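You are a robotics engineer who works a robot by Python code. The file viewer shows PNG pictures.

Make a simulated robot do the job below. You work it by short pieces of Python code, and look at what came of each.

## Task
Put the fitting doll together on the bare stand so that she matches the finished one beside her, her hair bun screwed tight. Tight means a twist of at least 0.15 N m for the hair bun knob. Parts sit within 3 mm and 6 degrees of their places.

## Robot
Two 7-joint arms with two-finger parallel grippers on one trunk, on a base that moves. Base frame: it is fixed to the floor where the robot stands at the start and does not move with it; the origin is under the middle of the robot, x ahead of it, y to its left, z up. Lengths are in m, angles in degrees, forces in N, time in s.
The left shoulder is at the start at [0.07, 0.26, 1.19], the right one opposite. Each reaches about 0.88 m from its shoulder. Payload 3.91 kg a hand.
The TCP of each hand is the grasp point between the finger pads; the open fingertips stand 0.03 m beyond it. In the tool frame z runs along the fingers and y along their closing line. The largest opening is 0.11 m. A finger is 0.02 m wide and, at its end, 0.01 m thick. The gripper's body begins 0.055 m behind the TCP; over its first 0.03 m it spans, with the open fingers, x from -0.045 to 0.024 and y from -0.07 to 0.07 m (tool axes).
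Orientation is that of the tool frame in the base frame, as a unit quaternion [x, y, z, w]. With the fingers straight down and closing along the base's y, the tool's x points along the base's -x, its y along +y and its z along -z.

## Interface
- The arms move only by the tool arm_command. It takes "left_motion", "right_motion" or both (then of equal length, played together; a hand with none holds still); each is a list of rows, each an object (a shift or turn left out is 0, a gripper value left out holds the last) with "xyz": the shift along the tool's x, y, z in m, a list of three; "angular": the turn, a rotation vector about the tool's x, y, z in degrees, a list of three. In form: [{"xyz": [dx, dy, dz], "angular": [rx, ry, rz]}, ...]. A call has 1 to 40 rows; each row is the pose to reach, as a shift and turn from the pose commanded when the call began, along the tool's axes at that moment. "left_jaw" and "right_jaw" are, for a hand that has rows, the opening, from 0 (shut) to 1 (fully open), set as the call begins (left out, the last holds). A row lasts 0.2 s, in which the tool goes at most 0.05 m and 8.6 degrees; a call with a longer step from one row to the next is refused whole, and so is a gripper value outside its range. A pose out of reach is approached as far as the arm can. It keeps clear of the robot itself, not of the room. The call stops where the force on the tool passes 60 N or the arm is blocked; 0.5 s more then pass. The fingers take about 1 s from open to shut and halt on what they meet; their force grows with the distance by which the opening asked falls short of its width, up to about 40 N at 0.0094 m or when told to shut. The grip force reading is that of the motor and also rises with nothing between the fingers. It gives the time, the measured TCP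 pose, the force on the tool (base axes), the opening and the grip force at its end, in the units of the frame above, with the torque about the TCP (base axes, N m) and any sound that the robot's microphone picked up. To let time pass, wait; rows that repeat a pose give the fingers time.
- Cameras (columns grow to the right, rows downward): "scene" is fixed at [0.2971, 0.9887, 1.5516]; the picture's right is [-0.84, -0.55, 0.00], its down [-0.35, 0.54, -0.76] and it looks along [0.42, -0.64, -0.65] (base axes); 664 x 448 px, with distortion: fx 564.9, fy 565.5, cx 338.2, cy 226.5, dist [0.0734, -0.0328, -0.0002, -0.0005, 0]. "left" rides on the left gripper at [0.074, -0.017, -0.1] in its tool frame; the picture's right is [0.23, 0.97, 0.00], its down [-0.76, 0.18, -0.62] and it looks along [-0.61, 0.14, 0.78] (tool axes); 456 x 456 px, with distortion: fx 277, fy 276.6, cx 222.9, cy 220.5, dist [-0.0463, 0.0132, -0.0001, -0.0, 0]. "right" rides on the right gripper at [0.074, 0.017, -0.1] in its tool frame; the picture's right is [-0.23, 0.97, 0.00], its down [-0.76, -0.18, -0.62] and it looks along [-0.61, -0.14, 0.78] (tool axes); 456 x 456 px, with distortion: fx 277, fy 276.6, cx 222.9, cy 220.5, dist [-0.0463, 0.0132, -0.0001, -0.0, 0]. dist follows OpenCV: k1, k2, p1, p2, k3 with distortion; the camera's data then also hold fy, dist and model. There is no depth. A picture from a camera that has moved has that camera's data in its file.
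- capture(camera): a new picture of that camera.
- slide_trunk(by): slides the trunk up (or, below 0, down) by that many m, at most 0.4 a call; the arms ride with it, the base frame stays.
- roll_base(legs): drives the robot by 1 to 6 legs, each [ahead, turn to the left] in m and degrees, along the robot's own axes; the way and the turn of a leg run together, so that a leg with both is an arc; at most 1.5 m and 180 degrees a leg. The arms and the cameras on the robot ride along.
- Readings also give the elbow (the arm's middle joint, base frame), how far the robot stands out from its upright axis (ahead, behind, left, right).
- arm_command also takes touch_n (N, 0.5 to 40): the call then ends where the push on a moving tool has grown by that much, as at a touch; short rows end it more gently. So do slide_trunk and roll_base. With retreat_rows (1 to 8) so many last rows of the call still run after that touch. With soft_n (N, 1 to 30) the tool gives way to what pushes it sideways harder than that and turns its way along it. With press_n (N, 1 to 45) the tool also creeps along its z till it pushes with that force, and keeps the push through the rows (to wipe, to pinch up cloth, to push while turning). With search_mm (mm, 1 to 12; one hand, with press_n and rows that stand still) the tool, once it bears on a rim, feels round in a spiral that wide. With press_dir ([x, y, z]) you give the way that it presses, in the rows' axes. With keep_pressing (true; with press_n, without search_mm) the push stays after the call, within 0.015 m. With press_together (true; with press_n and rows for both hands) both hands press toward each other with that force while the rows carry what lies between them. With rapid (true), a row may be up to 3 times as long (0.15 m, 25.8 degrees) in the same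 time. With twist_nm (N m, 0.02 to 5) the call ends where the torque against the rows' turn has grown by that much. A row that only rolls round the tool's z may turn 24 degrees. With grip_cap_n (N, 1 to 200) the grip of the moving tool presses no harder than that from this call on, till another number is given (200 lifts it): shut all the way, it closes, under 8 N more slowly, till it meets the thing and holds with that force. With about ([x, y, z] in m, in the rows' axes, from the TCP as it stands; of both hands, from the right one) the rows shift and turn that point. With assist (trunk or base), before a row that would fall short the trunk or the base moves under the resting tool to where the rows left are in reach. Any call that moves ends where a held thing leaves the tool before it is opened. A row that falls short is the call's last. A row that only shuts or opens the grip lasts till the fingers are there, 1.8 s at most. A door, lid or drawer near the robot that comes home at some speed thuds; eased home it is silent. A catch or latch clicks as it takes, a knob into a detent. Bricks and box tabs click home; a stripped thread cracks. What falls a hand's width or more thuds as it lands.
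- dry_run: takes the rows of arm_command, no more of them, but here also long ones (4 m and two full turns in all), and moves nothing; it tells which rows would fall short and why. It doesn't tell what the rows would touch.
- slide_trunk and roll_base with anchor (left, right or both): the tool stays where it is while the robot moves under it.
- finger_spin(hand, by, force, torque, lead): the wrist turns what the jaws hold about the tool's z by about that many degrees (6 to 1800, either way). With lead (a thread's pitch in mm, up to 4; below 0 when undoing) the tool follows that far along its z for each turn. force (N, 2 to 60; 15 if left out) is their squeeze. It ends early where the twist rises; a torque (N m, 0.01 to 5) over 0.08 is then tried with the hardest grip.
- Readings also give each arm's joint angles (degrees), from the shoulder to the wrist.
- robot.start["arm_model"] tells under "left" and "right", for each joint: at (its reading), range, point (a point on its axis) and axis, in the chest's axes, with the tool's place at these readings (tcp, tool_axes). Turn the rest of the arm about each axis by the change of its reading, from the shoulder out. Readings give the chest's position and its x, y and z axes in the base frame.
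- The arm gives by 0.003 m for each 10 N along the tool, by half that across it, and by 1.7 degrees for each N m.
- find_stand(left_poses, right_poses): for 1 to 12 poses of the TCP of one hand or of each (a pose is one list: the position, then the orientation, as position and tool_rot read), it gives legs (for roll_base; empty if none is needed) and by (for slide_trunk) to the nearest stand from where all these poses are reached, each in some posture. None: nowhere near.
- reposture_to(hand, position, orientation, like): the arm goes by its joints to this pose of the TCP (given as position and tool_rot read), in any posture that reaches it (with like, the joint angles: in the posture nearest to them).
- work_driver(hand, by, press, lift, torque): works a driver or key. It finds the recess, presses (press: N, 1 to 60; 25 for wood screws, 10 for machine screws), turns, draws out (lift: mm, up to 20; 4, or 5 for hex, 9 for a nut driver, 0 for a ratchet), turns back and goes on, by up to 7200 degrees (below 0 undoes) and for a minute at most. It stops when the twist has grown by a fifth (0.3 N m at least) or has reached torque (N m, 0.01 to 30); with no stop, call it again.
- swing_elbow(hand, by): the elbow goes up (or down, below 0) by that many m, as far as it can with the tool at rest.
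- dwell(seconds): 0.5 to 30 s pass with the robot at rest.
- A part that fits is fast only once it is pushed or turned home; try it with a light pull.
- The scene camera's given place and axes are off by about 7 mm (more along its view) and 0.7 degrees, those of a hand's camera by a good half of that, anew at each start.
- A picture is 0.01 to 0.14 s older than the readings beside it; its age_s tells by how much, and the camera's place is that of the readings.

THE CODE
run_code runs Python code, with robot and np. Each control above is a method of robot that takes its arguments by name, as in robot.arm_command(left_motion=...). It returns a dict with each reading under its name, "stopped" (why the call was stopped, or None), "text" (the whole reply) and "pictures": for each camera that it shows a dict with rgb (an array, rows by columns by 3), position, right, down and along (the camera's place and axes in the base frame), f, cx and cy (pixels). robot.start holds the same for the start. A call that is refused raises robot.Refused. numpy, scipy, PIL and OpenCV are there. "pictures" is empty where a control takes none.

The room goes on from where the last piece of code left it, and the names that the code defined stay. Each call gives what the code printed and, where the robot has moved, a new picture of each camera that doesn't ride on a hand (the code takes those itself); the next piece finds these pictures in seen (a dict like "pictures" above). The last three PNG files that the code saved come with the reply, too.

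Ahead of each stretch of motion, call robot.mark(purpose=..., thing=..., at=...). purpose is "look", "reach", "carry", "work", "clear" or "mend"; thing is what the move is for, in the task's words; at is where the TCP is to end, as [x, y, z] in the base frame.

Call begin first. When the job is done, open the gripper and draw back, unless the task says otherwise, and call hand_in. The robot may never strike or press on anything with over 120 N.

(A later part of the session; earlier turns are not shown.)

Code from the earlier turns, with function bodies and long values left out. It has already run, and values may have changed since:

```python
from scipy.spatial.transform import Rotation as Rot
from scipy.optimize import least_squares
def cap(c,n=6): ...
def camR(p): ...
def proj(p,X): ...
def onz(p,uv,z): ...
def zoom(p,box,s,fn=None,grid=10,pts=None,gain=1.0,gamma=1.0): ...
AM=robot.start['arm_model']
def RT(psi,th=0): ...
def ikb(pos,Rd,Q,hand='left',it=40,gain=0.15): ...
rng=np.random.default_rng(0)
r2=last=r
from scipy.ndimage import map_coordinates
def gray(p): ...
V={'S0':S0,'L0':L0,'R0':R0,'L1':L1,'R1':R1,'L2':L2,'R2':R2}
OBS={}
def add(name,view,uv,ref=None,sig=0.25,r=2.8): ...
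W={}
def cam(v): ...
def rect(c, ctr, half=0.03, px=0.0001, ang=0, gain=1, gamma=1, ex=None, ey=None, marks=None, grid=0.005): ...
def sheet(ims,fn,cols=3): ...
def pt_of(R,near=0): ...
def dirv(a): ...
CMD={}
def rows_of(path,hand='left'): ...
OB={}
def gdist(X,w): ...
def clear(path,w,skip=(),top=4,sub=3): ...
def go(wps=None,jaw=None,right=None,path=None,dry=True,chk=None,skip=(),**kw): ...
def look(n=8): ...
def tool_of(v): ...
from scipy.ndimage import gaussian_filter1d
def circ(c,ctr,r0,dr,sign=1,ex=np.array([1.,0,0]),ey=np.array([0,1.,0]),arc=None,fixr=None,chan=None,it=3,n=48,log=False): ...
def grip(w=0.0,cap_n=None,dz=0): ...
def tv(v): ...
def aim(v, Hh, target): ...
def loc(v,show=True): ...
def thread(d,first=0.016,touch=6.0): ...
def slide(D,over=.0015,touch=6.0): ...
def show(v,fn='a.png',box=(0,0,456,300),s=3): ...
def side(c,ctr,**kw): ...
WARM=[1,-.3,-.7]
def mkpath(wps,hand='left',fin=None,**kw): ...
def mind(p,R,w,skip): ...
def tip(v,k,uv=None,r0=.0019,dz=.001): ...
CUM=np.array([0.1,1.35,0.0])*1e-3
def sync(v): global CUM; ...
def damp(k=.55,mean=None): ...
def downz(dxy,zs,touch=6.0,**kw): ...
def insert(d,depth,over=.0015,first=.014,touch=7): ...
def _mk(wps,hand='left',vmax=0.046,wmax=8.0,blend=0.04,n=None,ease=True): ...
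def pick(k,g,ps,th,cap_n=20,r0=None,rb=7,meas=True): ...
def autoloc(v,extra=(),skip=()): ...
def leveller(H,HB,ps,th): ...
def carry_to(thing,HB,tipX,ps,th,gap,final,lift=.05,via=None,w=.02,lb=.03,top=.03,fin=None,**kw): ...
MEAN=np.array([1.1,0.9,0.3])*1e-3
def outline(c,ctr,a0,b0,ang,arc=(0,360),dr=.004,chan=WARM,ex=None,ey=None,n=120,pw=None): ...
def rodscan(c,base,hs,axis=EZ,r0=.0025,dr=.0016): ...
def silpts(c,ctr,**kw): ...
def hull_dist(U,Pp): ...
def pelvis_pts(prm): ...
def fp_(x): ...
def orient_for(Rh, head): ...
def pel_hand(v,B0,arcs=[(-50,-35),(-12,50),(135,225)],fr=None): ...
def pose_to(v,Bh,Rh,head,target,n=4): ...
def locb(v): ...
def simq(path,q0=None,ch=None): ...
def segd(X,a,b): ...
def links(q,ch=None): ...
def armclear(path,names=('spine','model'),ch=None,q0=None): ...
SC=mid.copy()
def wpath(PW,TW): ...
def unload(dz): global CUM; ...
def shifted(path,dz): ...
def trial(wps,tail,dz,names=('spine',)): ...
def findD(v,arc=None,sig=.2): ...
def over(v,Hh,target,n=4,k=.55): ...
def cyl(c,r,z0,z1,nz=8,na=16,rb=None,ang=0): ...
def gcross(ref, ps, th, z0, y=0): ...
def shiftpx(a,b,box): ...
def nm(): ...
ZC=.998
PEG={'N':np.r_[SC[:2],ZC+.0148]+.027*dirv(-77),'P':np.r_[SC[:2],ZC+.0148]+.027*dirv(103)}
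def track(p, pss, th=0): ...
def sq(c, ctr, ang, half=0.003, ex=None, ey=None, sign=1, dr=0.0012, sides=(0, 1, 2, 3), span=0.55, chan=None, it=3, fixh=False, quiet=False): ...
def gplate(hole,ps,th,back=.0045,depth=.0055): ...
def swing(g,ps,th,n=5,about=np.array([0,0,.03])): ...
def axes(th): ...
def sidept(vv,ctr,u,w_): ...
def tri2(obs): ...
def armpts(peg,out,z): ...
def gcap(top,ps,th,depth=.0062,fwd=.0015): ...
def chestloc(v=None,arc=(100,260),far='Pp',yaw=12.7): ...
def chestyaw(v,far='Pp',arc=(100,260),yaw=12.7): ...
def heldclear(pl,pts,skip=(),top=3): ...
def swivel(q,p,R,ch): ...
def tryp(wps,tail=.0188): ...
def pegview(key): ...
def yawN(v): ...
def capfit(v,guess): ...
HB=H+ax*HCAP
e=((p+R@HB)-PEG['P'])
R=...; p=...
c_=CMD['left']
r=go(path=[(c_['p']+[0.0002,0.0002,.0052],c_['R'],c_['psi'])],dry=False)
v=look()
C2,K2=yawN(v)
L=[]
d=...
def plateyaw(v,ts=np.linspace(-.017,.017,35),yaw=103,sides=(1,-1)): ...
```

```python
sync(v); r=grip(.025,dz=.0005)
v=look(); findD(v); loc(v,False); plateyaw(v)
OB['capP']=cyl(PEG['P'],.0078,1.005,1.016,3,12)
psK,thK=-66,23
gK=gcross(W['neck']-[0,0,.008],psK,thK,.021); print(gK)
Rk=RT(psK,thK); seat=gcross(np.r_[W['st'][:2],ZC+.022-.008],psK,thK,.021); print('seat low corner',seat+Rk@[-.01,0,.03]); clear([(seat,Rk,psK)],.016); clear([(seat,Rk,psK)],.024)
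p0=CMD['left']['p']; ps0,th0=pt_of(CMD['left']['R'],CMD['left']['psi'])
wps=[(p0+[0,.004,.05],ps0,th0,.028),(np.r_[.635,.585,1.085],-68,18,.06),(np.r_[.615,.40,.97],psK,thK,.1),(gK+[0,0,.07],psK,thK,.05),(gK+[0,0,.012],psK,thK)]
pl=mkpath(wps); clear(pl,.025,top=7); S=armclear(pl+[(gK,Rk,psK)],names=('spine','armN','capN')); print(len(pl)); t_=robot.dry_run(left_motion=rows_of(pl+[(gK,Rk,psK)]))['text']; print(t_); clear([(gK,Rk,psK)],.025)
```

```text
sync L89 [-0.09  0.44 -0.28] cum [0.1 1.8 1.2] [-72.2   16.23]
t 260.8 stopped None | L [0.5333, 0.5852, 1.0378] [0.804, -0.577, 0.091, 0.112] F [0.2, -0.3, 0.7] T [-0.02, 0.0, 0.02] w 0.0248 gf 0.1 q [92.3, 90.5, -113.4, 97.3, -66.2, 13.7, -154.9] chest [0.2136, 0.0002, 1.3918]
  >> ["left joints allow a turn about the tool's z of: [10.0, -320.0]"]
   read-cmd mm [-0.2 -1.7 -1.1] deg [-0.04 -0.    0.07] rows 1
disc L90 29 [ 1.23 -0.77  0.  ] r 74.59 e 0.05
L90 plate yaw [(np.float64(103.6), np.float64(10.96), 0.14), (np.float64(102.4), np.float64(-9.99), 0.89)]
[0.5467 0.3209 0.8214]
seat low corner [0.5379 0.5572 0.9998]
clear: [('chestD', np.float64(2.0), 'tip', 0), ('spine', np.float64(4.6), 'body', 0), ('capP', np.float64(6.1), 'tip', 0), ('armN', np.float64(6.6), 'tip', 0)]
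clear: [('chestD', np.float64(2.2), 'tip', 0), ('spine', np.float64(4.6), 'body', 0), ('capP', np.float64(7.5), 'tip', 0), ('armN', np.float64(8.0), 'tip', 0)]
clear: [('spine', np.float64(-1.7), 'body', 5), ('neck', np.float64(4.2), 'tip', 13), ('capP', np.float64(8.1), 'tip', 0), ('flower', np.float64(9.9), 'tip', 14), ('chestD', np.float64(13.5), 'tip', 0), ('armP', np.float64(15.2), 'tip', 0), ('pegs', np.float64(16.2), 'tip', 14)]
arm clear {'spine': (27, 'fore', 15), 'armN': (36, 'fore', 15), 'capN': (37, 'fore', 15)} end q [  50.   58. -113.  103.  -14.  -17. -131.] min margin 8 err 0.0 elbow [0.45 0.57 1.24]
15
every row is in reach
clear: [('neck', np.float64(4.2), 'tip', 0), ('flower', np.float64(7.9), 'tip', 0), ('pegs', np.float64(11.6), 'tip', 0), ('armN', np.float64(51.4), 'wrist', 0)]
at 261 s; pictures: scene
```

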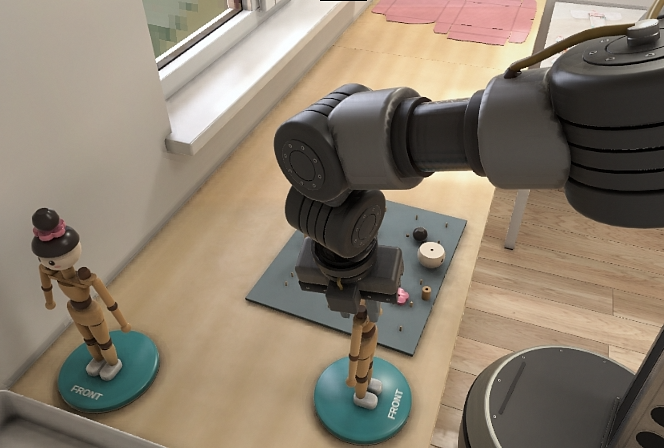

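```python
def mins(path,w,skip=(),i0=0):
    best={}
    for i in range(max(i0,1),len(path)):
        for f in(.33,.67,1):
            p=path[i-1][0]*(1-f)+path[i][0]*f; R=path[i-1][1]@Rot.from_rotvec(Rot.from_matrix(path[i-1][1].T@path[i][1]).as_rotvec()*f).as_matrix()
            for k,X in OB.items():
                if k in skip: continue
                d=min(x.min() for x in gdist((X-p)@R,w).values())
                if d<best.get(k,(9,))[0]: best[k]=(d,i)
    return {k:(round(float(v[0])*1e3,1),v[1]) for k,v in sorted(best.items(),key=lambda kv:kv[1][0])[:6]}
psK=-8; gK=gcross(W['neck']-[0,0,.0065],psK,thK,.0205); Rk=RT(psK,thK)
wps=[(p0+[0,.007,.06],ps0,th0,.03),(np.r_[.65,.60,1.11],-60,18,.07),(np.r_[.635,.41,1.02],-25,thK,.1),(gK+[0,0,.07],psK,thK,.05),(gK+[0,0,.012],psK,thK)]
pl=mkpath(wps); m=mins(pl,.025); print(m); S=armclear(pl+[(gK,Rk,psK)],names=('spine','armN','capN')); print(len(pl)); t_=robot.dry_run(left_motion=rows_of(pl+[(gK,Rk,psK)]))['text']; print(t_); clear([(gK,Rk,psK)],.025)
if 'every row' in t_ and m.get('spine',(99,))[0]>10:
    robot.mark(purpose='reach',thing='neck',at=gK.tolist()); r=go(path=pl,dry=False)
    v=look(); autoloc(v); show(v,nm())
    V['S91']=cap('scene',8); zoom(V['S91'],(320,240,420,420),6,nm())
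```

```text
{'neck': (4.5, 16), 'pegs': (11.1, 16), 'spine': (14.2, 2), 'flower': (16.5, 16), 'capP': (16.8, 1), 'chestD': (21.8, 1)}
arm clear {'spine': (60, 'fore', 17), 'armN': (84, 'fore', 17), 'capN': (82, 'fore', 17)} end q [  42.   55. -113.  112.    1.  -52.  -85.] min margin 5 err 0.0 elbow [0.44 0.55 1.21]
17
every row is in reach
clear: [('neck', np.float64(4.5), 'tip', 0), ('flower', np.float64(8.5), 'tip', 0), ('pegs', np.float64(8.7), 'tip', 0), ('head', np.float64(38.2), 'tip', 0)]
t 264.6 stopped None | L [0.5403, 0.3125, 0.8321] [0.978, -0.068, 0.199, 0.013] F [0.0, 0.7, 0.6] T [-0.01, -0.02, -0.04] w 0.0248 gf 0.2 q [47.4, 54.4, -118.7, 114.0, 0.3, -53.1, -81.5] chest [0.2127, 0.0004, 1.3924]
  >> ["left joints allow a turn about the tool's z of: [100.0, -340.0]"]
   read-cmd mm [-1.8 -2.  -2.3] deg [ 0.09 -0.01  0.06] rows 17
loc L91 [-0.22  1.16 -0.41  0.02  0.01  0.04] {'neck': [0.2, 0.2], 'flower': [-0.1, 0.1], 'head': [-0.1, -0.2]}
sync L91 [-1.29 -0.06 -1.38] cum [-1.2  1.7 -0.2] [-7.94 22.94]
at 265 s; pictures: scene, p050.png, p051.png
```

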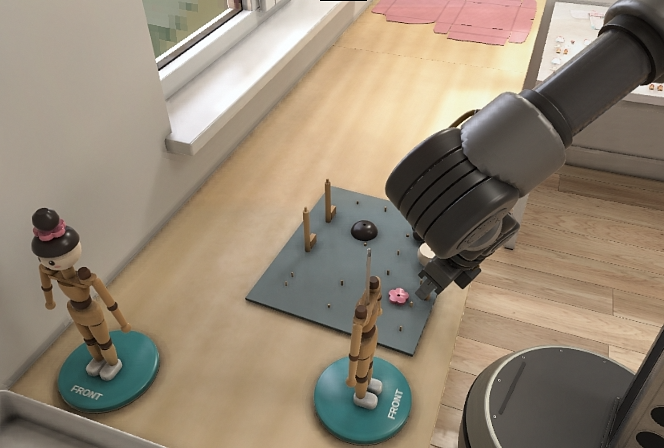

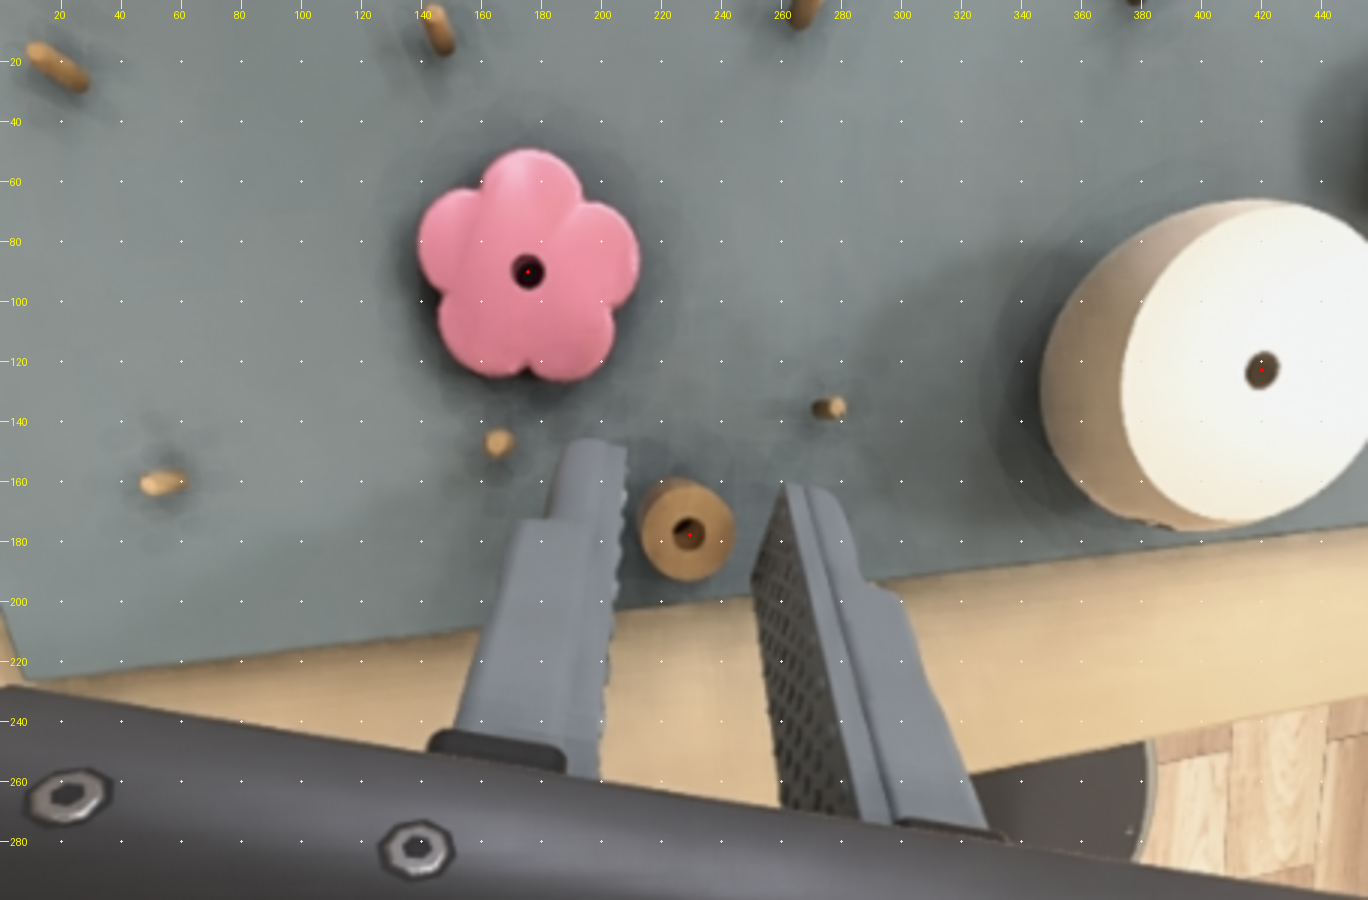

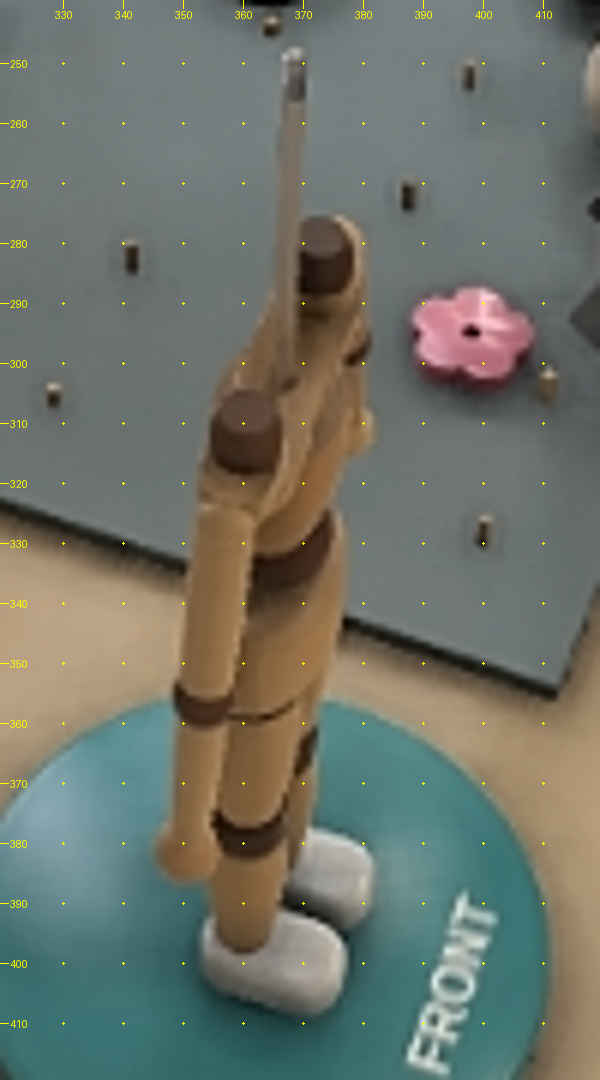

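```python
v91=v; c=cam(v); Xn=onz(c,OBS['neck'][v][0],W['neck'][2]); W['neck']=Xn
for h in(0,):
    X,r_,e=circ(c,Xn,.008,.0012,sign=0,chan=WARM,arc=[(150,300)]); print('rim',(X-Xn)*1e3,r_,e)
gK=gcross(W['neck']-[0,0,.0065],psK,thK,.0205)
v,H,ex,ey,up=pick('neck',gK,psK,thK,cap_n=20,r0=.0028,rb=8); vK=v
HN=.022; HB=H-up*HN
sheet([rect(tv(v),H,half=.016,px=.00005,ex=-ey,ey=ex,gain=1.6,grid=.002)],nm())
def plan_to_tip(HB,ps,th,gap,via,lift=.05,top=.02,fin=None,w=.016,tipX=None,pts=None,depth=.07):
    p0=CMD['left']['p']; ps0,th0=pt_of(CMD['left']['R'],CMD['left']['psi']); Rf=RT(ps,th) if fin is None else Rot.from_rotvec(fin).as_matrix()@RT(ps,th)
    hov=(W['st'] if tipX is None else tipX)+[0,0,gap]-Rf@HB+(CUM-MEAN)*[1,1,.5]
    wps=[(p0+[0,0,lift],ps0,th0,lift*.6)]+[(np.r_[p0[:2]+(hov-p0)[:2]*f+np.array(o),hov[2]+dz],ps0+(ps-ps0)*fp,th,b) for f,o,dz,fp,b in via]+[(hov+[0,0,top],ps,th,top*.85),(hov,ps,th)]
    pl=mkpath(wps,fin=fin); print(len(pl),mins(pl,w)); tail=[(hov-[0,0,z],Rf,ps) for z in np.linspace(0,gap+depth,4)[1:]]; armclear(pl+tail); print('tail',mins(pl[-1:]+tail,w))
    t_=robot.dry_run(left_motion=rows_of(pl+tail))['text']; print(t_)
    print([np.round((p+R@HB-W['st'])*1e3).astype(int).tolist() for p,R,q in pl[-8:]])
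    return pl,'every row' in t_
psK2=-62
pl,ok=plan_to_tip(HB,psK2,thK,.005,[(.4,(.01,0),.02,.5,.1)],depth=.098)
```

```text
rim [0.1264 0.1967 0.    ] 0.007900752939591159 0.02303532924945799
t 265.5 stopped None | L [0.5422, 0.3137, 0.8226] [0.978, -0.068, 0.199, 0.013] F [0.9, -0.5, -0.2] T [0.03, 0.0, 0.02] w 0.0248 gf 0.0 q [46.4, 53.6, -118.8, 111.9, 1.6, -51.8, -82.2] chest [0.2128, 0.0003, 1.3924]
  >> ["left joints allow a turn about the tool's z of: [100.0, -350.0]"]
   read-cmd mm [ 1.2 -1.3  0.5] deg [ 0.09 -0.01  0.06] rows 3
t 266.5 stopped None | L [0.5424, 0.3138, 0.8222] [0.978, -0.068, 0.199, 0.013] F [0.7, -0.1, 0.4] T [0.01, 0.01, 0.05] w 0.0143 gf 17.4 q [46.4, 53.6, -118.7, 111.8, 1.5, -51.7, -82.1] chest [0.2127, 0.0003, 1.3924]
  >> ["left joints allow a turn about the tool's z of: [100.0, -350.0]"]
   read-cmd mm [ 1.4 -1.2  0.1] deg [ 0.09 -0.01  0.06] rows 1
loc L92 [-0.42 -1.23 -0.46 -0.01  0.01  0.04] {'flower': [0.0, 0.3], 'head': [0.0, -0.2]}
sync L92 [0.95 0.75 0.03] cum [-0.2  2.4 -0.2] [-7.95 22.92]
guess cmd [ 2.5398  0.     14.5167] pic [ 2.9692  1.1357 14.4469] 2
in hand [ 2.77  0.15 14.49] r 2.85 e 0.03 px [232.1268 183.3666]
15 {'spine': (10.5, 14), 'pegs': (20.5, 1), 'flower': (26.7, 1), 'head': (43.8, 1), 'armN': (74.5, 4), 'capN': (78.0, 5)}
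arm clear {'spine': (35, 'fl', 17), 'model': (303, 'fl', 17)} end q [  79.   96. -106.  104.  -51.   14. -144.] min margin 1 err 0.0 elbow [0.27 0.64 1.39]
tail {'chestD': (2.5, 3), 'capP': (3.8, 3), 'spine': (4.9, 1), 'armP': (7.8, 3), 'armN': (8.0, 3), 'capN': (8.6, 3)}
every row is in reach
[[14, -152, -21], [12, -123, 9], [9, -85, 24], [4, -45, 25], [1, -15, 25], [-1, 0, 15], [-1, 2, 7], [-1, 2, 5]]
at 267 s; pictures: scene, p052.png
```

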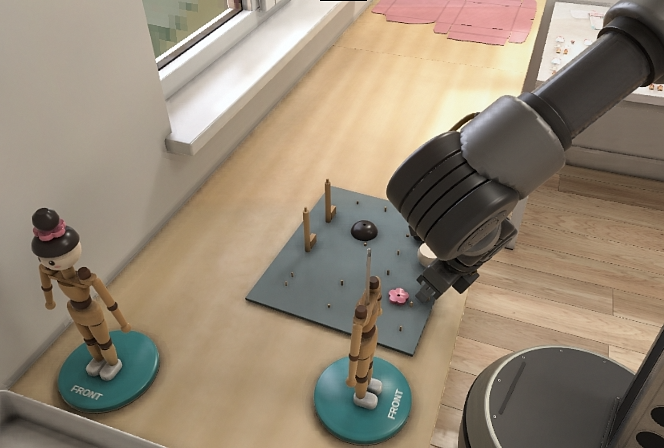

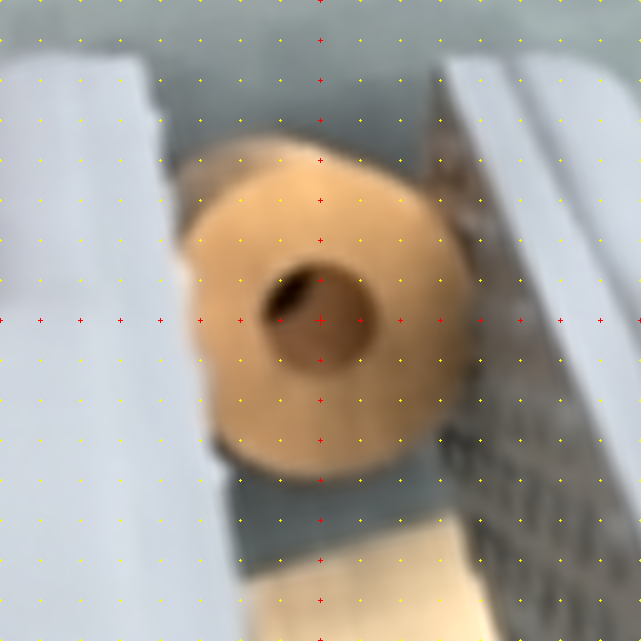

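```python
psK2=-66
pl,ok=plan_to_tip(HB,psK2,thK,.005,[(.4,(.01,0),.018,.5,.1)],top=.018,depth=.098)
if ok:
    robot.mark(purpose='carry',thing='neck',at=(pl[-1][0]-[0,0,.103]).tolist()); r=go(path=pl,dry=False)
    v=look(); findD(v); loc(v); c=cam(v)
    zoom(V[v],(120,0,350,240),5,nm(),grid=20,pts=proj(c,[W['flower'],W['c1'],W['c3'],K2,W['st']]))
    p,R=tool_of(v); print('aim',aim(v,HB,W['st'])*1e3)
    sheet([rect(tv(v),H,half=.016,px=.00005,ex=-ey,ey=ex,gain=1.6,grid=.002),rect(tv(v),R.T@(W['st']-p),half=.016,px=.00005,ex=-ey,ey=ex,gain=1.6,grid=.002)],nm())
```

```text
15 {'spine': (10.4, 14), 'pegs': (20.7, 1), 'flower': (27.0, 1), 'head': (43.8, 1), 'armN': (73.1, 4), 'capN': (76.6, 5)}
arm clear {'spine': (35, 'fl', 17), 'model': (299, 'fl', 17)} end q [  79.   95. -105.  103.  -52.   15. -148.] min margin 2 err 0.0 elbow [0.28 0.64 1.39]
tail {'chestD': (2.5, 3), 'capP': (4.5, 3), 'spine': (4.6, 1), 'armP': (8.3, 3), 'armN': (8.7, 3), 'capN': (9.3, 3)}
every row is in reach
[[14, -149, -19], [12, -118, 10], [9, -82, 22], [4, -44, 23], [1, -16, 23], [-1, 0, 16], [-1, 2, 7], [-1, 2, 5]]
t 269.8 stopped None | L [0.5354, 0.5591, 1.1357] [0.822, -0.533, 0.167, 0.109] F [-0.2, -1.0, 0.3] T [0.02, 0.0, -0.01] w 0.0142 gf 17.8 q [89.2, 98.9, -91.2, 108.6, -74.9, 18.5, -144.1] chest [0.2139, 0.0006, 1.3942]
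  >> ["left joints allow a turn about the tool's z of: [20.0, -310.0]"]
   read-cmd mm [-0.2 -2.   0.7] deg [-0.04  0.06  0.07] rows 15
disc L93 32 [-0.68  0.09  0.  ] r 74.71 e 0.09
loc L93 [ 0.46 -0.06 -0.02 -0.   -0.02 -0.  ] {'disc': [-0.0, -0.0]}
aim [ 0.3014 -1.875  -5.9726]
at 270 s; pictures: scene, p053.png, p054.png
```

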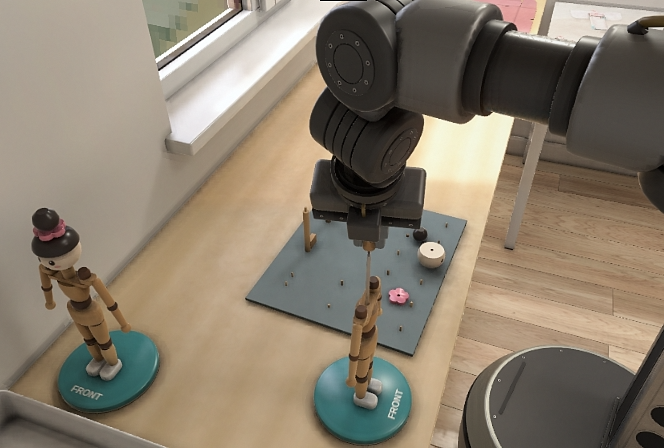

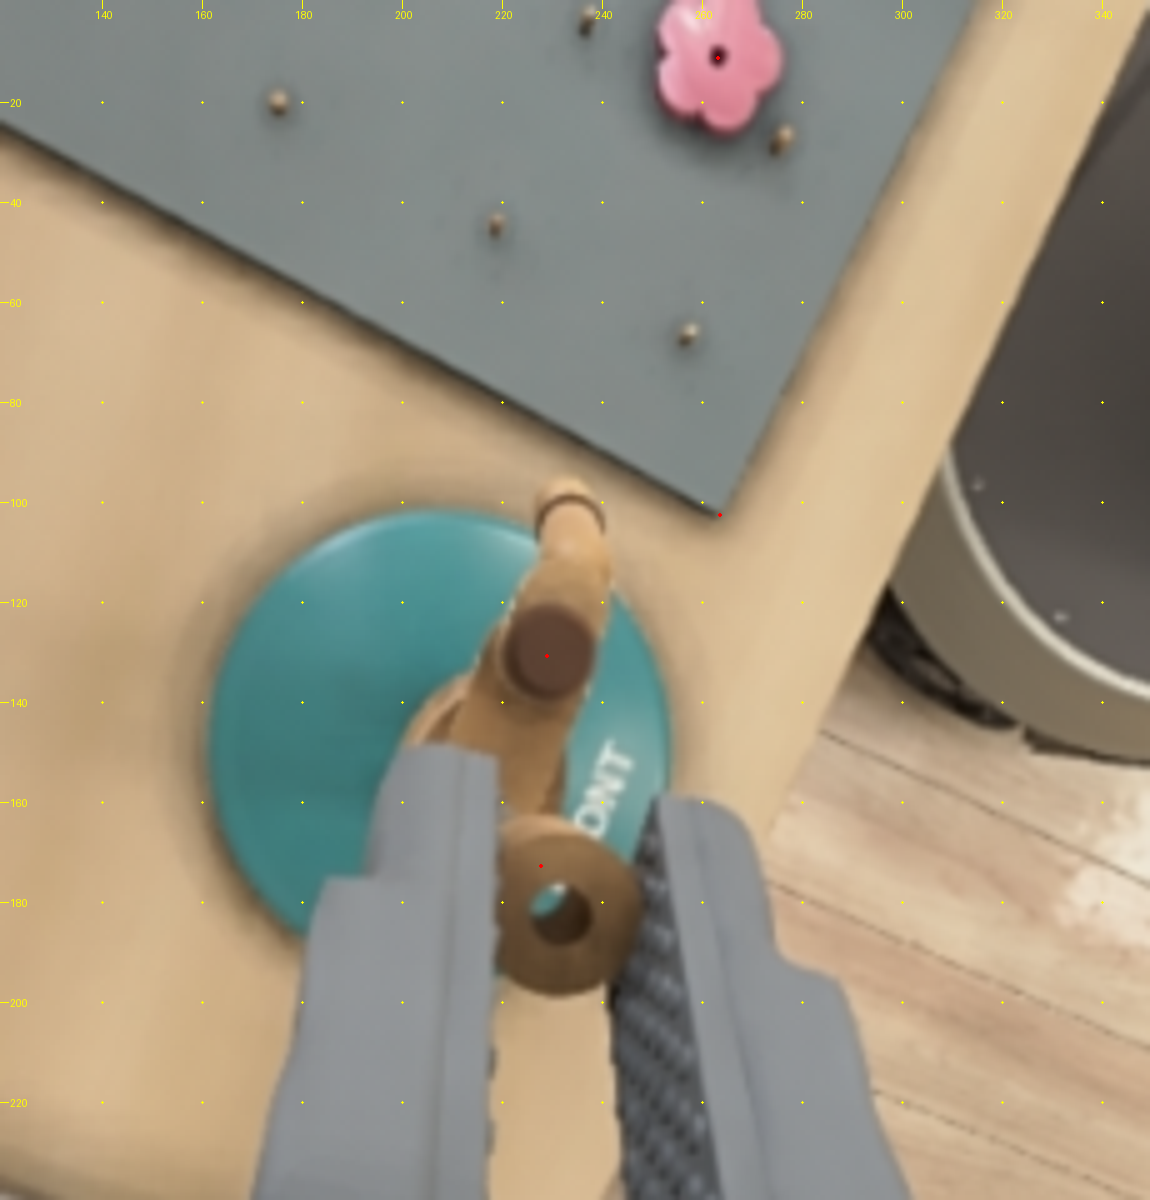

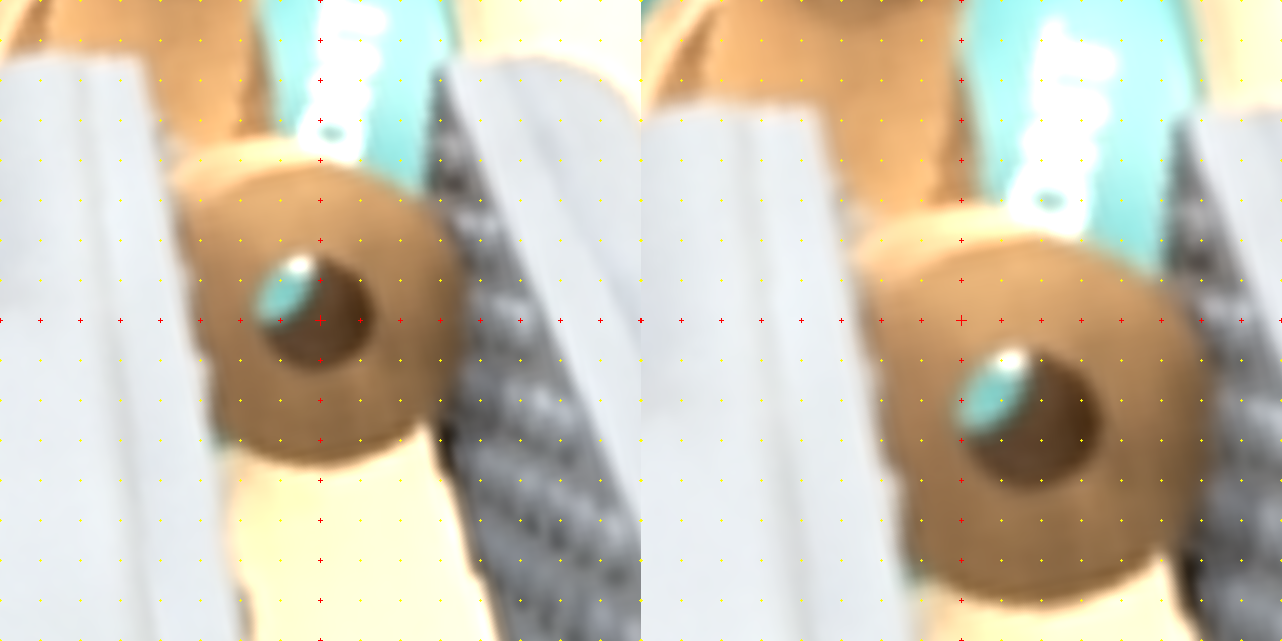

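```python
t=tv(v); add('flower',v,proj(cam(v),W['flower']),ref=-1,sig=.25,r=3); loc(v); sync(v)
H2,r_,e=circ(t,H+.0002*ex,.00285,.0007,sign=1,ex=ex,ey=ey,arc=[(130,330)],fixr=.00285); print('top',H2*1e3,e)
a0=np.degrees(np.arctan2((t['position']-HB)@ey,(t['position']-HB)@ex))+180
B2,r_,e=circ(t,H2-up*HN,.00285,.001,sign=-1,ex=ex,ey=ey,arc=[(a0-35,a0+35)],fixr=.00285,n=120); dB=B2-(H2-up*HN); print('bottom offset ahead %.2f left %.2f'%(dB@ex*1e3,dB@ey*1e3),e,a0)
nrm=np.cos(np.radians(a0))*ex+np.sin(np.radians(a0))*ey; HB=H2-up*HN+nrm*(dB@nrm)*.7; H=H2
d=aim(v,HB,W['st']); print('aim',d*1e3,'damp',damp()*1e3)
r,dz=thread(d+damp(),first=.016,touch=6)
```

```text
loc L93 [ 0.42 -0.03 -0.22  0.   -0.02 -0.  ] {'flower': [-0.0, 0.1], 'disc': [-0.0, -0.1]}
sync L93 [0.99 0.42 1.  ] cum [0.8 2.9 0.8] [-65.94  23.06]
top [ 3.0641 -0.0635 14.6132] 0.034845863730889326
bottom offset ahead -0.34 left -0.09 0.04268050285150203 229.65701518906621
aim [ 0.2179 -1.7726 -5.7725] damp [-0.1911  1.0797  0.    ]
t 271.8 stopped None | L [0.5365, 0.5581, 1.1146] [0.823, -0.532, 0.169, 0.108] F [0.1, 0.5, 0.4] T [0.01, -0.05, 0.01] w 0.0142 gf 17.8 q [87.0, 98.6, -94.2, 108.4, -69.9, 17.2, -144.4] chest [0.2141, 0.0007, 1.3942]
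  >> ["left joints allow a turn about the tool's z of: [20.0, -310.0]"]
   read-cmd mm [-0.2 -2.7  0.4] deg [-0.07 -0.16  0.27] rows 8
at 272 s; pictures: scene
```

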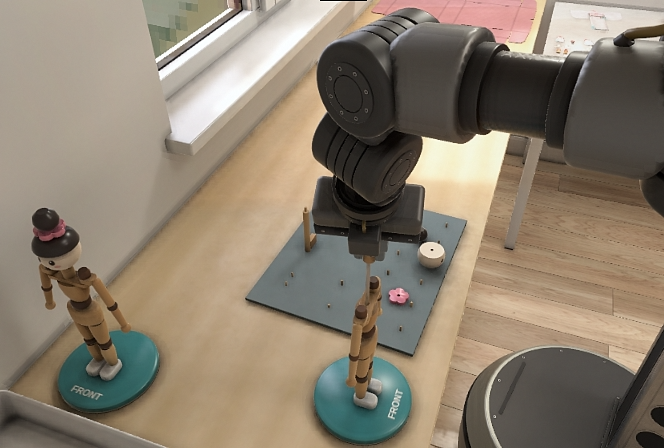

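```python
D=(CMD['left']['p']+CMD['left']['R']@HB)[2]-ZC; print('to go',D)
r=slide(D-.001,over=.0002,touch=9)
v=look(); findD(v); loc(v); p,R=tool_of(v); print('neck bottom above chest',((p+R@HB)[2]-ZC)*1e3)
zoom(V[v],(100,20,420,340),3,nm(),grid=20)
V['S94']=cap('scene',8); zoom(V['S94'],(320,270,420,420),6,nm())
```

```text
to go 0.0819638879466662
t 275.9 stopped None | L [0.5371, 0.557, 1.032] [0.822, -0.533, 0.169, 0.108] F [0.6, 0.4, 3.5] T [0.01, -0.01, 0.03] w 0.0142 gf 17.9 q [78.2, 94.6, -104.4, 103.6, -51.8, 14.5, -147.2] chest [0.2139, 0.0004, 1.3943]
  >> ["left joints allow a turn about the tool's z of: [20.0, -320.0]"]
   read-cmd mm [ 0.4 -3.8 -1.1] deg [-0.07 -0.19  0.11] rows 19
disc L94 29 [0.14 1.45 0.  ] r 74.68 e 0.05
loc L94 [-0.11 -1.2  -0.01 -0.03  0.    0.  ] {'disc': [0.1, -0.1]}
neck bottom above chest 0.9775814308422559
at 276 s; pictures: scene, p055.png, p056.png
```

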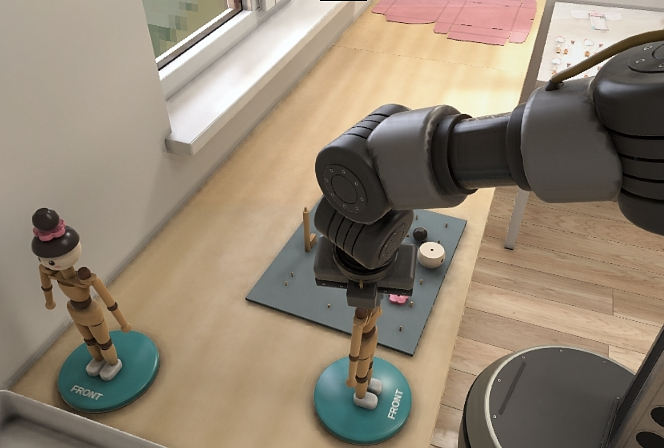

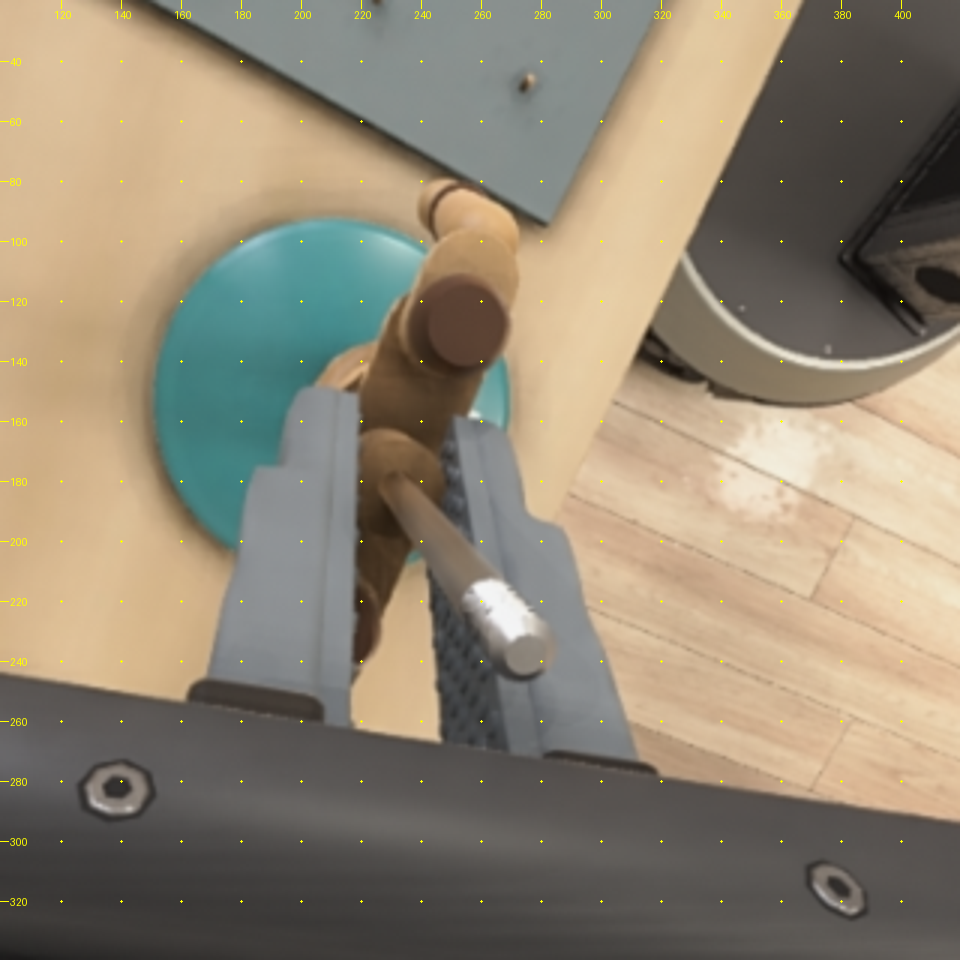

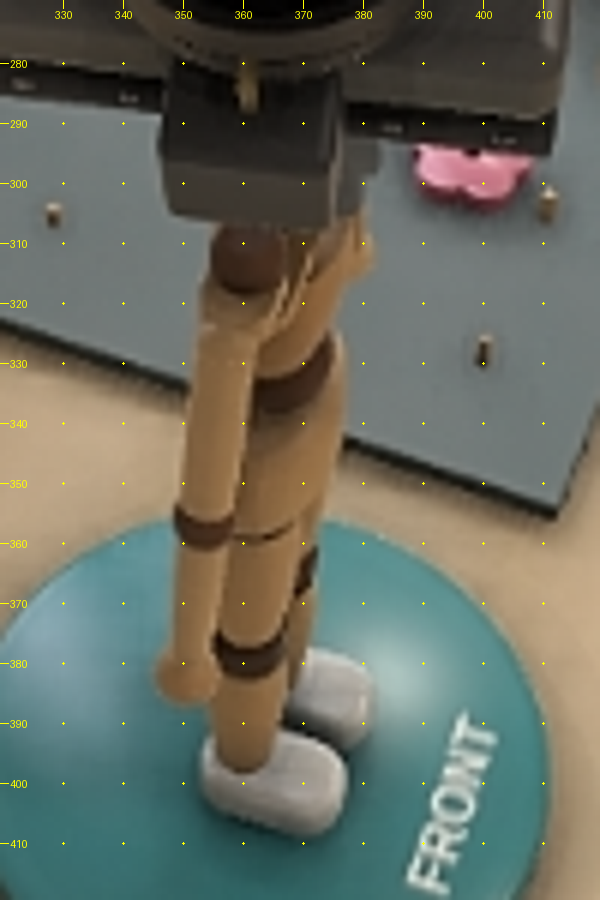

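```python
def profile(views,ctr,zs,rmax,ch=None):
    # silhouette radius bounds: draw candidate rings on side views
    pass
def ringview(vv,k,rings,half,px,gain=1.0,gamma=1):
    c=cam(vv); ctr=W[k]; a=np.radians(np.arange(0,360,6)); M=[ctr+[r*np.cos(t),r*np.sin(t),-h] for h,r in rings for t in a]
    uv=proj(c,np.array(M)); u0=proj(c,ctr-[0,0,rings[-1][0]/2]); s=half*c['f']/np.linalg.norm(ctr-c['position'])*1.15
    return zoom(V[vv],(u0[0]-s,u0[1]-s,u0[0]+s,u0[1]+s),int(round(320/s)),grid=0,pts=uv,gain=gain,gamma=gamma)
def silfit(k,views,hs,r0,chan,sign=-1,arcs=None):
    # fit radii at depths hs so that the hull of the projected rings meets the outline
    from scipy.spatial import ConvexHull
    data=[]; a=np.radians(np.arange(0,360,3))
    def hullr(c,rs,u0,D):
        M=np.array([W[k]+[r*np.cos(t),r*np.sin(t),-h] for h,r in zip(hs,rs) for t in a]); uv=proj(c,M); Hh=ConvexHull(uv); eq=Hh.equations
        den=D@eq[:,:2].T; tt=-(eq[:,:2]@u0+eq[:,2])/np.where(den>1e-9,den,np.nan); return np.nanmin(tt,1)
    for vv in views:
        c=cam(vv); u0=proj(c,W[k]-[0,0,hs[-1]/2]); an=np.radians(np.arange(0,360,4)); D=np.c_[np.cos(an),np.sin(an)]; R0=hullr(c,r0,u0,D); g=c['f32']@np.array(chan,float)
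        sc=c['f']/np.linalg.norm(W[k]-c['position']); off=np.arange(-.004,.004,5e-5)*sc; P=u0+(R0[:,None]+off)[...,None]*D[:,None]
        I=map_coordinates(g,[P[...,1],P[...,0]],order=3,mode='nearest'); G=sign*gaussian_filter1d(I,5,axis=1,order=1,mode='nearest'); Rm=R0+off[G.argmax(1)]
        ok=(P[:,-1].min(1)>1)&(P[:,-1,0]<g.shape[1]-2)&(P[:,-1,1]<(245 if vv[0]!='S' else 440))&(G.max(1)>.35*np.median(G.max(1))); data.append((c,u0,D[ok],Rm[ok],sc))
    f=least_squares(lambda x:np.r_[np.concatenate([(hullr(c,x*1e-3,u0,D)-Rm)/sc*1e3*min(1,sc/1200) for c,u0,D,Rm,sc in data]),.05*(x-np.array(r0)*1e3)],np.array(r0)*1e3,loss='cauchy',f_scale=.2,diff_step=1e-3)
    print(k,[(round(h*1e3),round(r,1)) for h,r in zip(hs,f.x)],'e %.2f'%np.median(np.abs(f.fun))); return list(zip(hs,f.x*1e-3))
hs=np.array([0,4,8,12,16,20,24,28,32,36.5])*1e-3
PH=silfit('head',['L91','L92','L82','L83','S88','R0'],hs,np.array([23.3,24.6,25.6,26,26,25.3,24,21.5,18,12])*1e-3,[1,0,-1])
sheet([ringview(vv,'head',PH,.04,0) for vv in('L91','S88','R0')],nm())
```

```text
head [(0, np.float64(23.2)), (4, np.float64(24.8)), (8, np.float64(25.8)), (12, np.float64(26.0)), (16, np.float64(25.7)), (20, np.float64(24.9)), (24, np.float64(7.4)), (28, np.float64(20.7)), (32, np.float64(16.4)), (36, np.float64(11.7))] e 0.14
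at 276 s; pictures: p057.png
```

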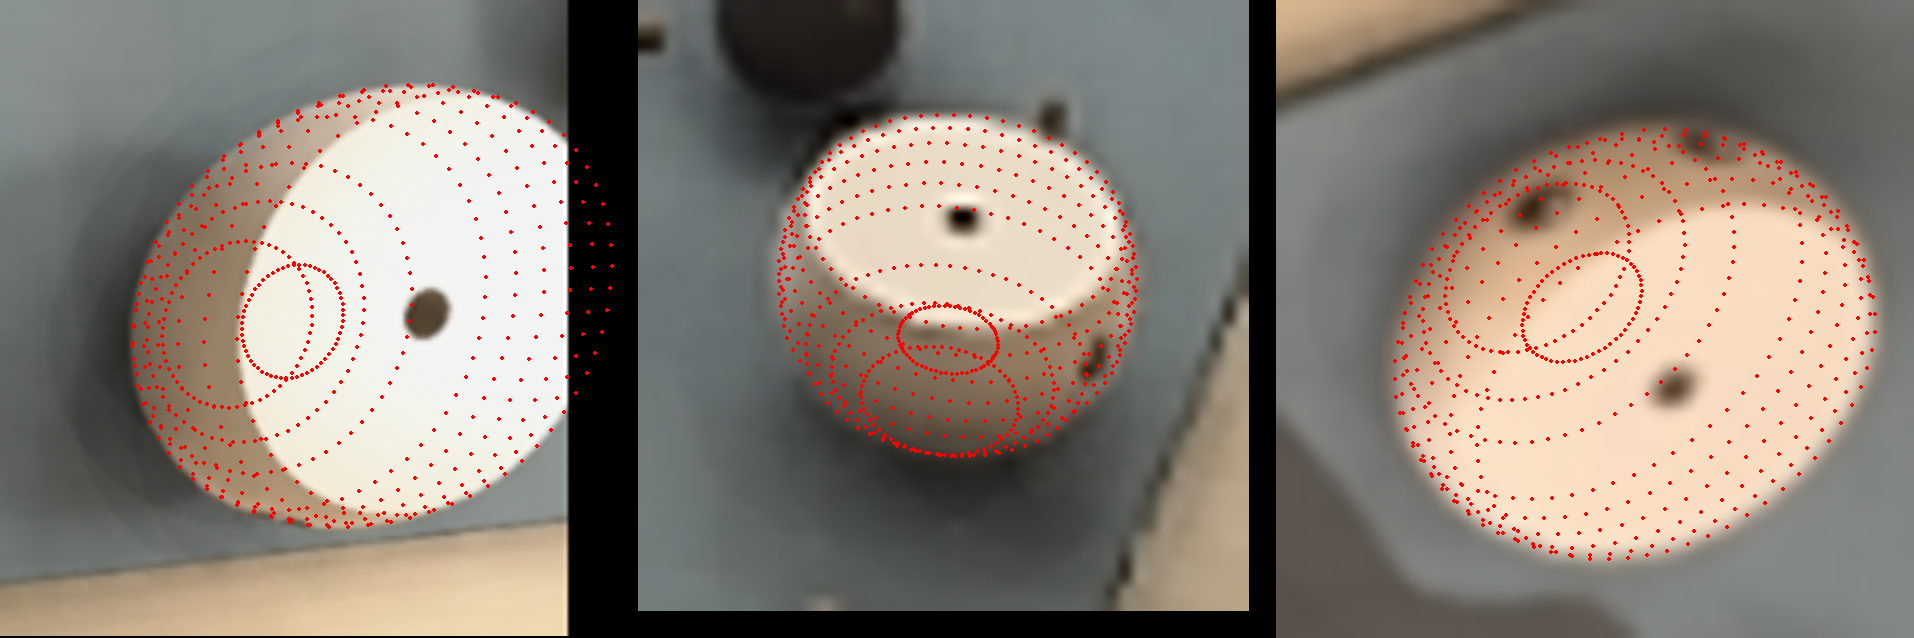

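```python
sync(v); p0=CMD['left']['p']; top=p0+[0,0,.115]
robot.mark(purpose='clear',thing='neck',at=top.tolist()); r=grip(.024,dz=.0015)
OB['neckD']=cyl(W['st'],.008,ZC,ZC+.022,4,12)
psH,thH=9.7,12; gH=gcross(W['head']-[0,0,.012],psH,thH,.018); RH=RT(psH,thH)
wps=[(top,psK2,thK,.02),(np.r_[.56,.45,1.14],-45,20,.07),(gH+[0,0,.09],psH,thH,.06),(gH+[0,0,.012],psH,thH)]
pl=mkpath(wps); print(mins(pl[:6],.024),mins(pl[2:],.068)); S=armclear(pl+[(gH,RH,psH)],names=('spine','armN','capN')); print(len(pl)); clear([(gH,RH,psH)],.068)
hovH=gcross(W['st']+[0,0,.005+.0245],psH+3.5,thH,.018); c0=dict(CMD['left']); CMD['left']=dict(p=gH,R=RH,psi=psH)
pl2=mkpath([(gH+[0,0,.06],psH,thH,.04),(np.r_[.56,.42,hovH[2]+.018],psH+2,thH,.1),(hovH+[0,0,.018],psH+3.5,thH,.015),(hovH,psH+3.5,thH)]); CMD['left']=c0
S=armclear(pl+[(gH,RH,psH)]+pl2); print(len(pl2)); print(robot.dry_run(left_motion=rows_of(pl+[(gH,RH,psH)]+pl2+[(hovH-[0,0,.08],pl2[-1][1],0)]))['text'])
```

```text
sync L94 [ 0.69 -1.36  0.16] cum [1.4 1.5 1. ] [-65.88  23.13]
t 276.6 stopped None | L [0.5362, 0.5567, 1.0336] [0.822, -0.533, 0.169, 0.108] F [0.1, -0.4, 0.0] T [-0.02, -0.01, -0.02] w 0.0244 gf 0.1 q [78.2, 94.8, -104.3, 103.9, -52.0, 14.4, -147.1] chest [0.214, 0.0006, 1.3942]
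  >> ["left joints allow a turn about the tool's z of: [20.0, -320.0]"]
   read-cmd mm [-1.2 -2.8 -1.1] deg [-0.07 -0.19  0.11] rows 1
{'neckD': (8.9, 1), 'spine': (9.0, 1), 'capP': (18.8, 1), 'capN': (20.9, 1), 'chestD': (24.1, 1), 'armP': (26.5, 1)} {'head': (7.9, 12), 'pegs': (16.1, 14), 'pegA': (18.8, 14), 'bun': (21.5, 13), 'spine': (30.0, 1), 'flower': (52.8, 14)}
arm clear {'spine': (46, 'fl', 0), 'armN': (135, 'fl', 0), 'capN': (126, 'fl', 0)} end q [  56.   33. -112.  106.  -52.  -49.  -17.] min margin 5 err 0.0 elbow [0.55 0.44 1.2 ]
17
clear: [('head', np.float64(7.9), 'tip', 0), ('pegs', np.float64(11.3), 'tip', 0), ('pegA', np.float64(12.9), 'tip', 0), ('bun', np.float64(21.5), 'tip', 0)]
arm clear {'spine': (46, 'fl', 0), 'model': (300, 'fl', 0)} end q [101.  96. -97. 128. -84.  -7. -46.] min margin 0 err 39.6 elbow [0.27 0.64 1.39]
15
left hand would fall short: row 29, 30, 31, 32, 33, 34 (row 29: joint 3, 5 at its end (1 is at the shoulder); short by 0.011 m and 0.0 degrees; another posture of the arm reaches the last pose; with assist the robot looks for a place from which the rows are in reach)
at 277 s; pictures: scene
```

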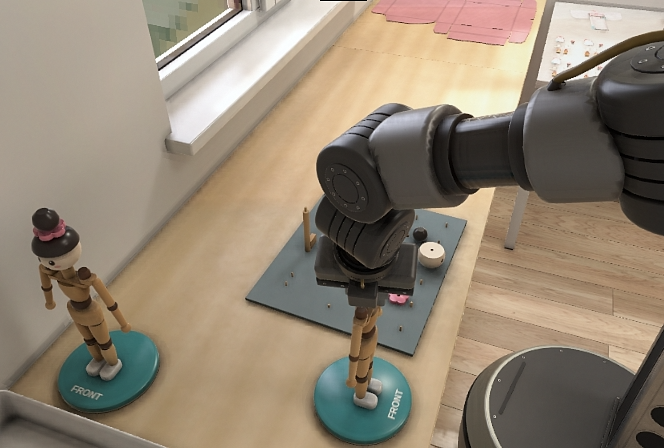

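```python
qs=np.array([89.,98,-95,108,-70,15,-140]); ch0=np.array(last['chest position'])
def best_near(p,R,ch,q0,N=24):
    rg=np.array(AM['left']['range']); Q0=q0+rng.normal(0,1,(N,7))*[20,6,20,5,5,5,5]
    Q,e,m,el=ikb(np.tile(p-ch,(N,1)),np.tile(R,(N,1,1)),np.clip(Q0,rg[:,0],rg[:,1]),it=25); sc=np.where(e<1e-3,m,-e*1e3); i=sc.argmax(); return Q[i],sc[i]
for dz in(0,.03):
    print('trunk',round(ch0[2]+dz,3))
    for th_ in(0,12,20,26):
        row=[]
        for ps_ in(-77,-60,-40,-20,13):
            q0=qs.copy(); q0[6]=-140+(ps_+66); p=gcross(W['st']+[0,0,.035],ps_,th_,.018); q,s=best_near(p,RT(ps_,th_),ch0+[0,0,dz],q0); row.append('%d:%3d(j5 %d)'%(ps_,s,q[4]))
        print('  th',th_,row)
for dx,dy in[(0,0),(-.06,0),(-.12,0),(0,-.08),(-.06,-.06)]:
    q,s=best_near(W['st']+[0,0,.04],RT(-20,0),ch0+[dx,dy,.03],np.r_[qs[:6],-90]); print('vertical, base shift',dx,dy,np.round(q),round(s))
```

```text
trunk 1.394
  th 0 ['-77:-62(j5 -84)', '-60:-61(j5 -84)', '-40:-61(j5 -84)', '-20:-62(j5 -84)', '13:-61(j5 -84)']
  th 12 ['-77:  0(j5 -83)', '-60:  9(j5 -74)', '-40: 14(j5 -69)', '-20: 12(j5 -71)', '13:  7(j5 -76)']
  th 20 ['-77:  9(j5 -74)', '-60: 19(j5 -64)', '-40: 24(j5 -59)', '-20: 19(j5 -63)', '13: 11(j5 -67)']
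  th 26 ['-77: 12(j5 -71)', '-60: 23(j5 -60)', '-40: 25(j5 -58)', '-20: 19(j5 -64)', '13:  8(j5 -56)']
trunk 1.424
  th 0 ['-77:-21(j5 -84)', '-60:-23(j5 -84)', '-40:-22(j5 -84)', '-20:-23(j5 -84)', '13:-23(j5 -84)']
  th 12 ['-77: 10(j5 -73)', '-60: 10(j5 -73)', '-40: 14(j5 -69)', '-20: 16(j5 -67)', '13: 13(j5 -70)']
  th 20 ['-77: 19(j5 -64)', '-60: 19(j5 -64)', '-40: 26(j5 -55)', '-20: 20(j5 -62)', '13: 13(j5 -70)']
  th 26 ['-77: 15(j5 -66)', '-60: 29(j5 -54)', '-40: 27(j5 -55)', '-20: 20(j5 -60)', '13: 10(j5 -49)']
vertical, base shift 0 0 [ 109.   89. -114.  117.  -84.   -2.  -82.] -6
vertical, base shift -0.06 0 [ 113.   79. -123.  107.  -79.    1.  -83.] 5
vertical, base shift -0.12 0 [ 111.   69. -126.   95.  -74.    6.  -85.] 10
vertical, base shift 0 -0.08 [  58.   91.  -64.  100.  -84.   -0. -101.] -3
vertical, base shift -0.06 -0.06 [ 108.   81. -116.   95.  -81.    2.  -97.] 3
at 277 s; pictures: none, as the robot has not moved
```

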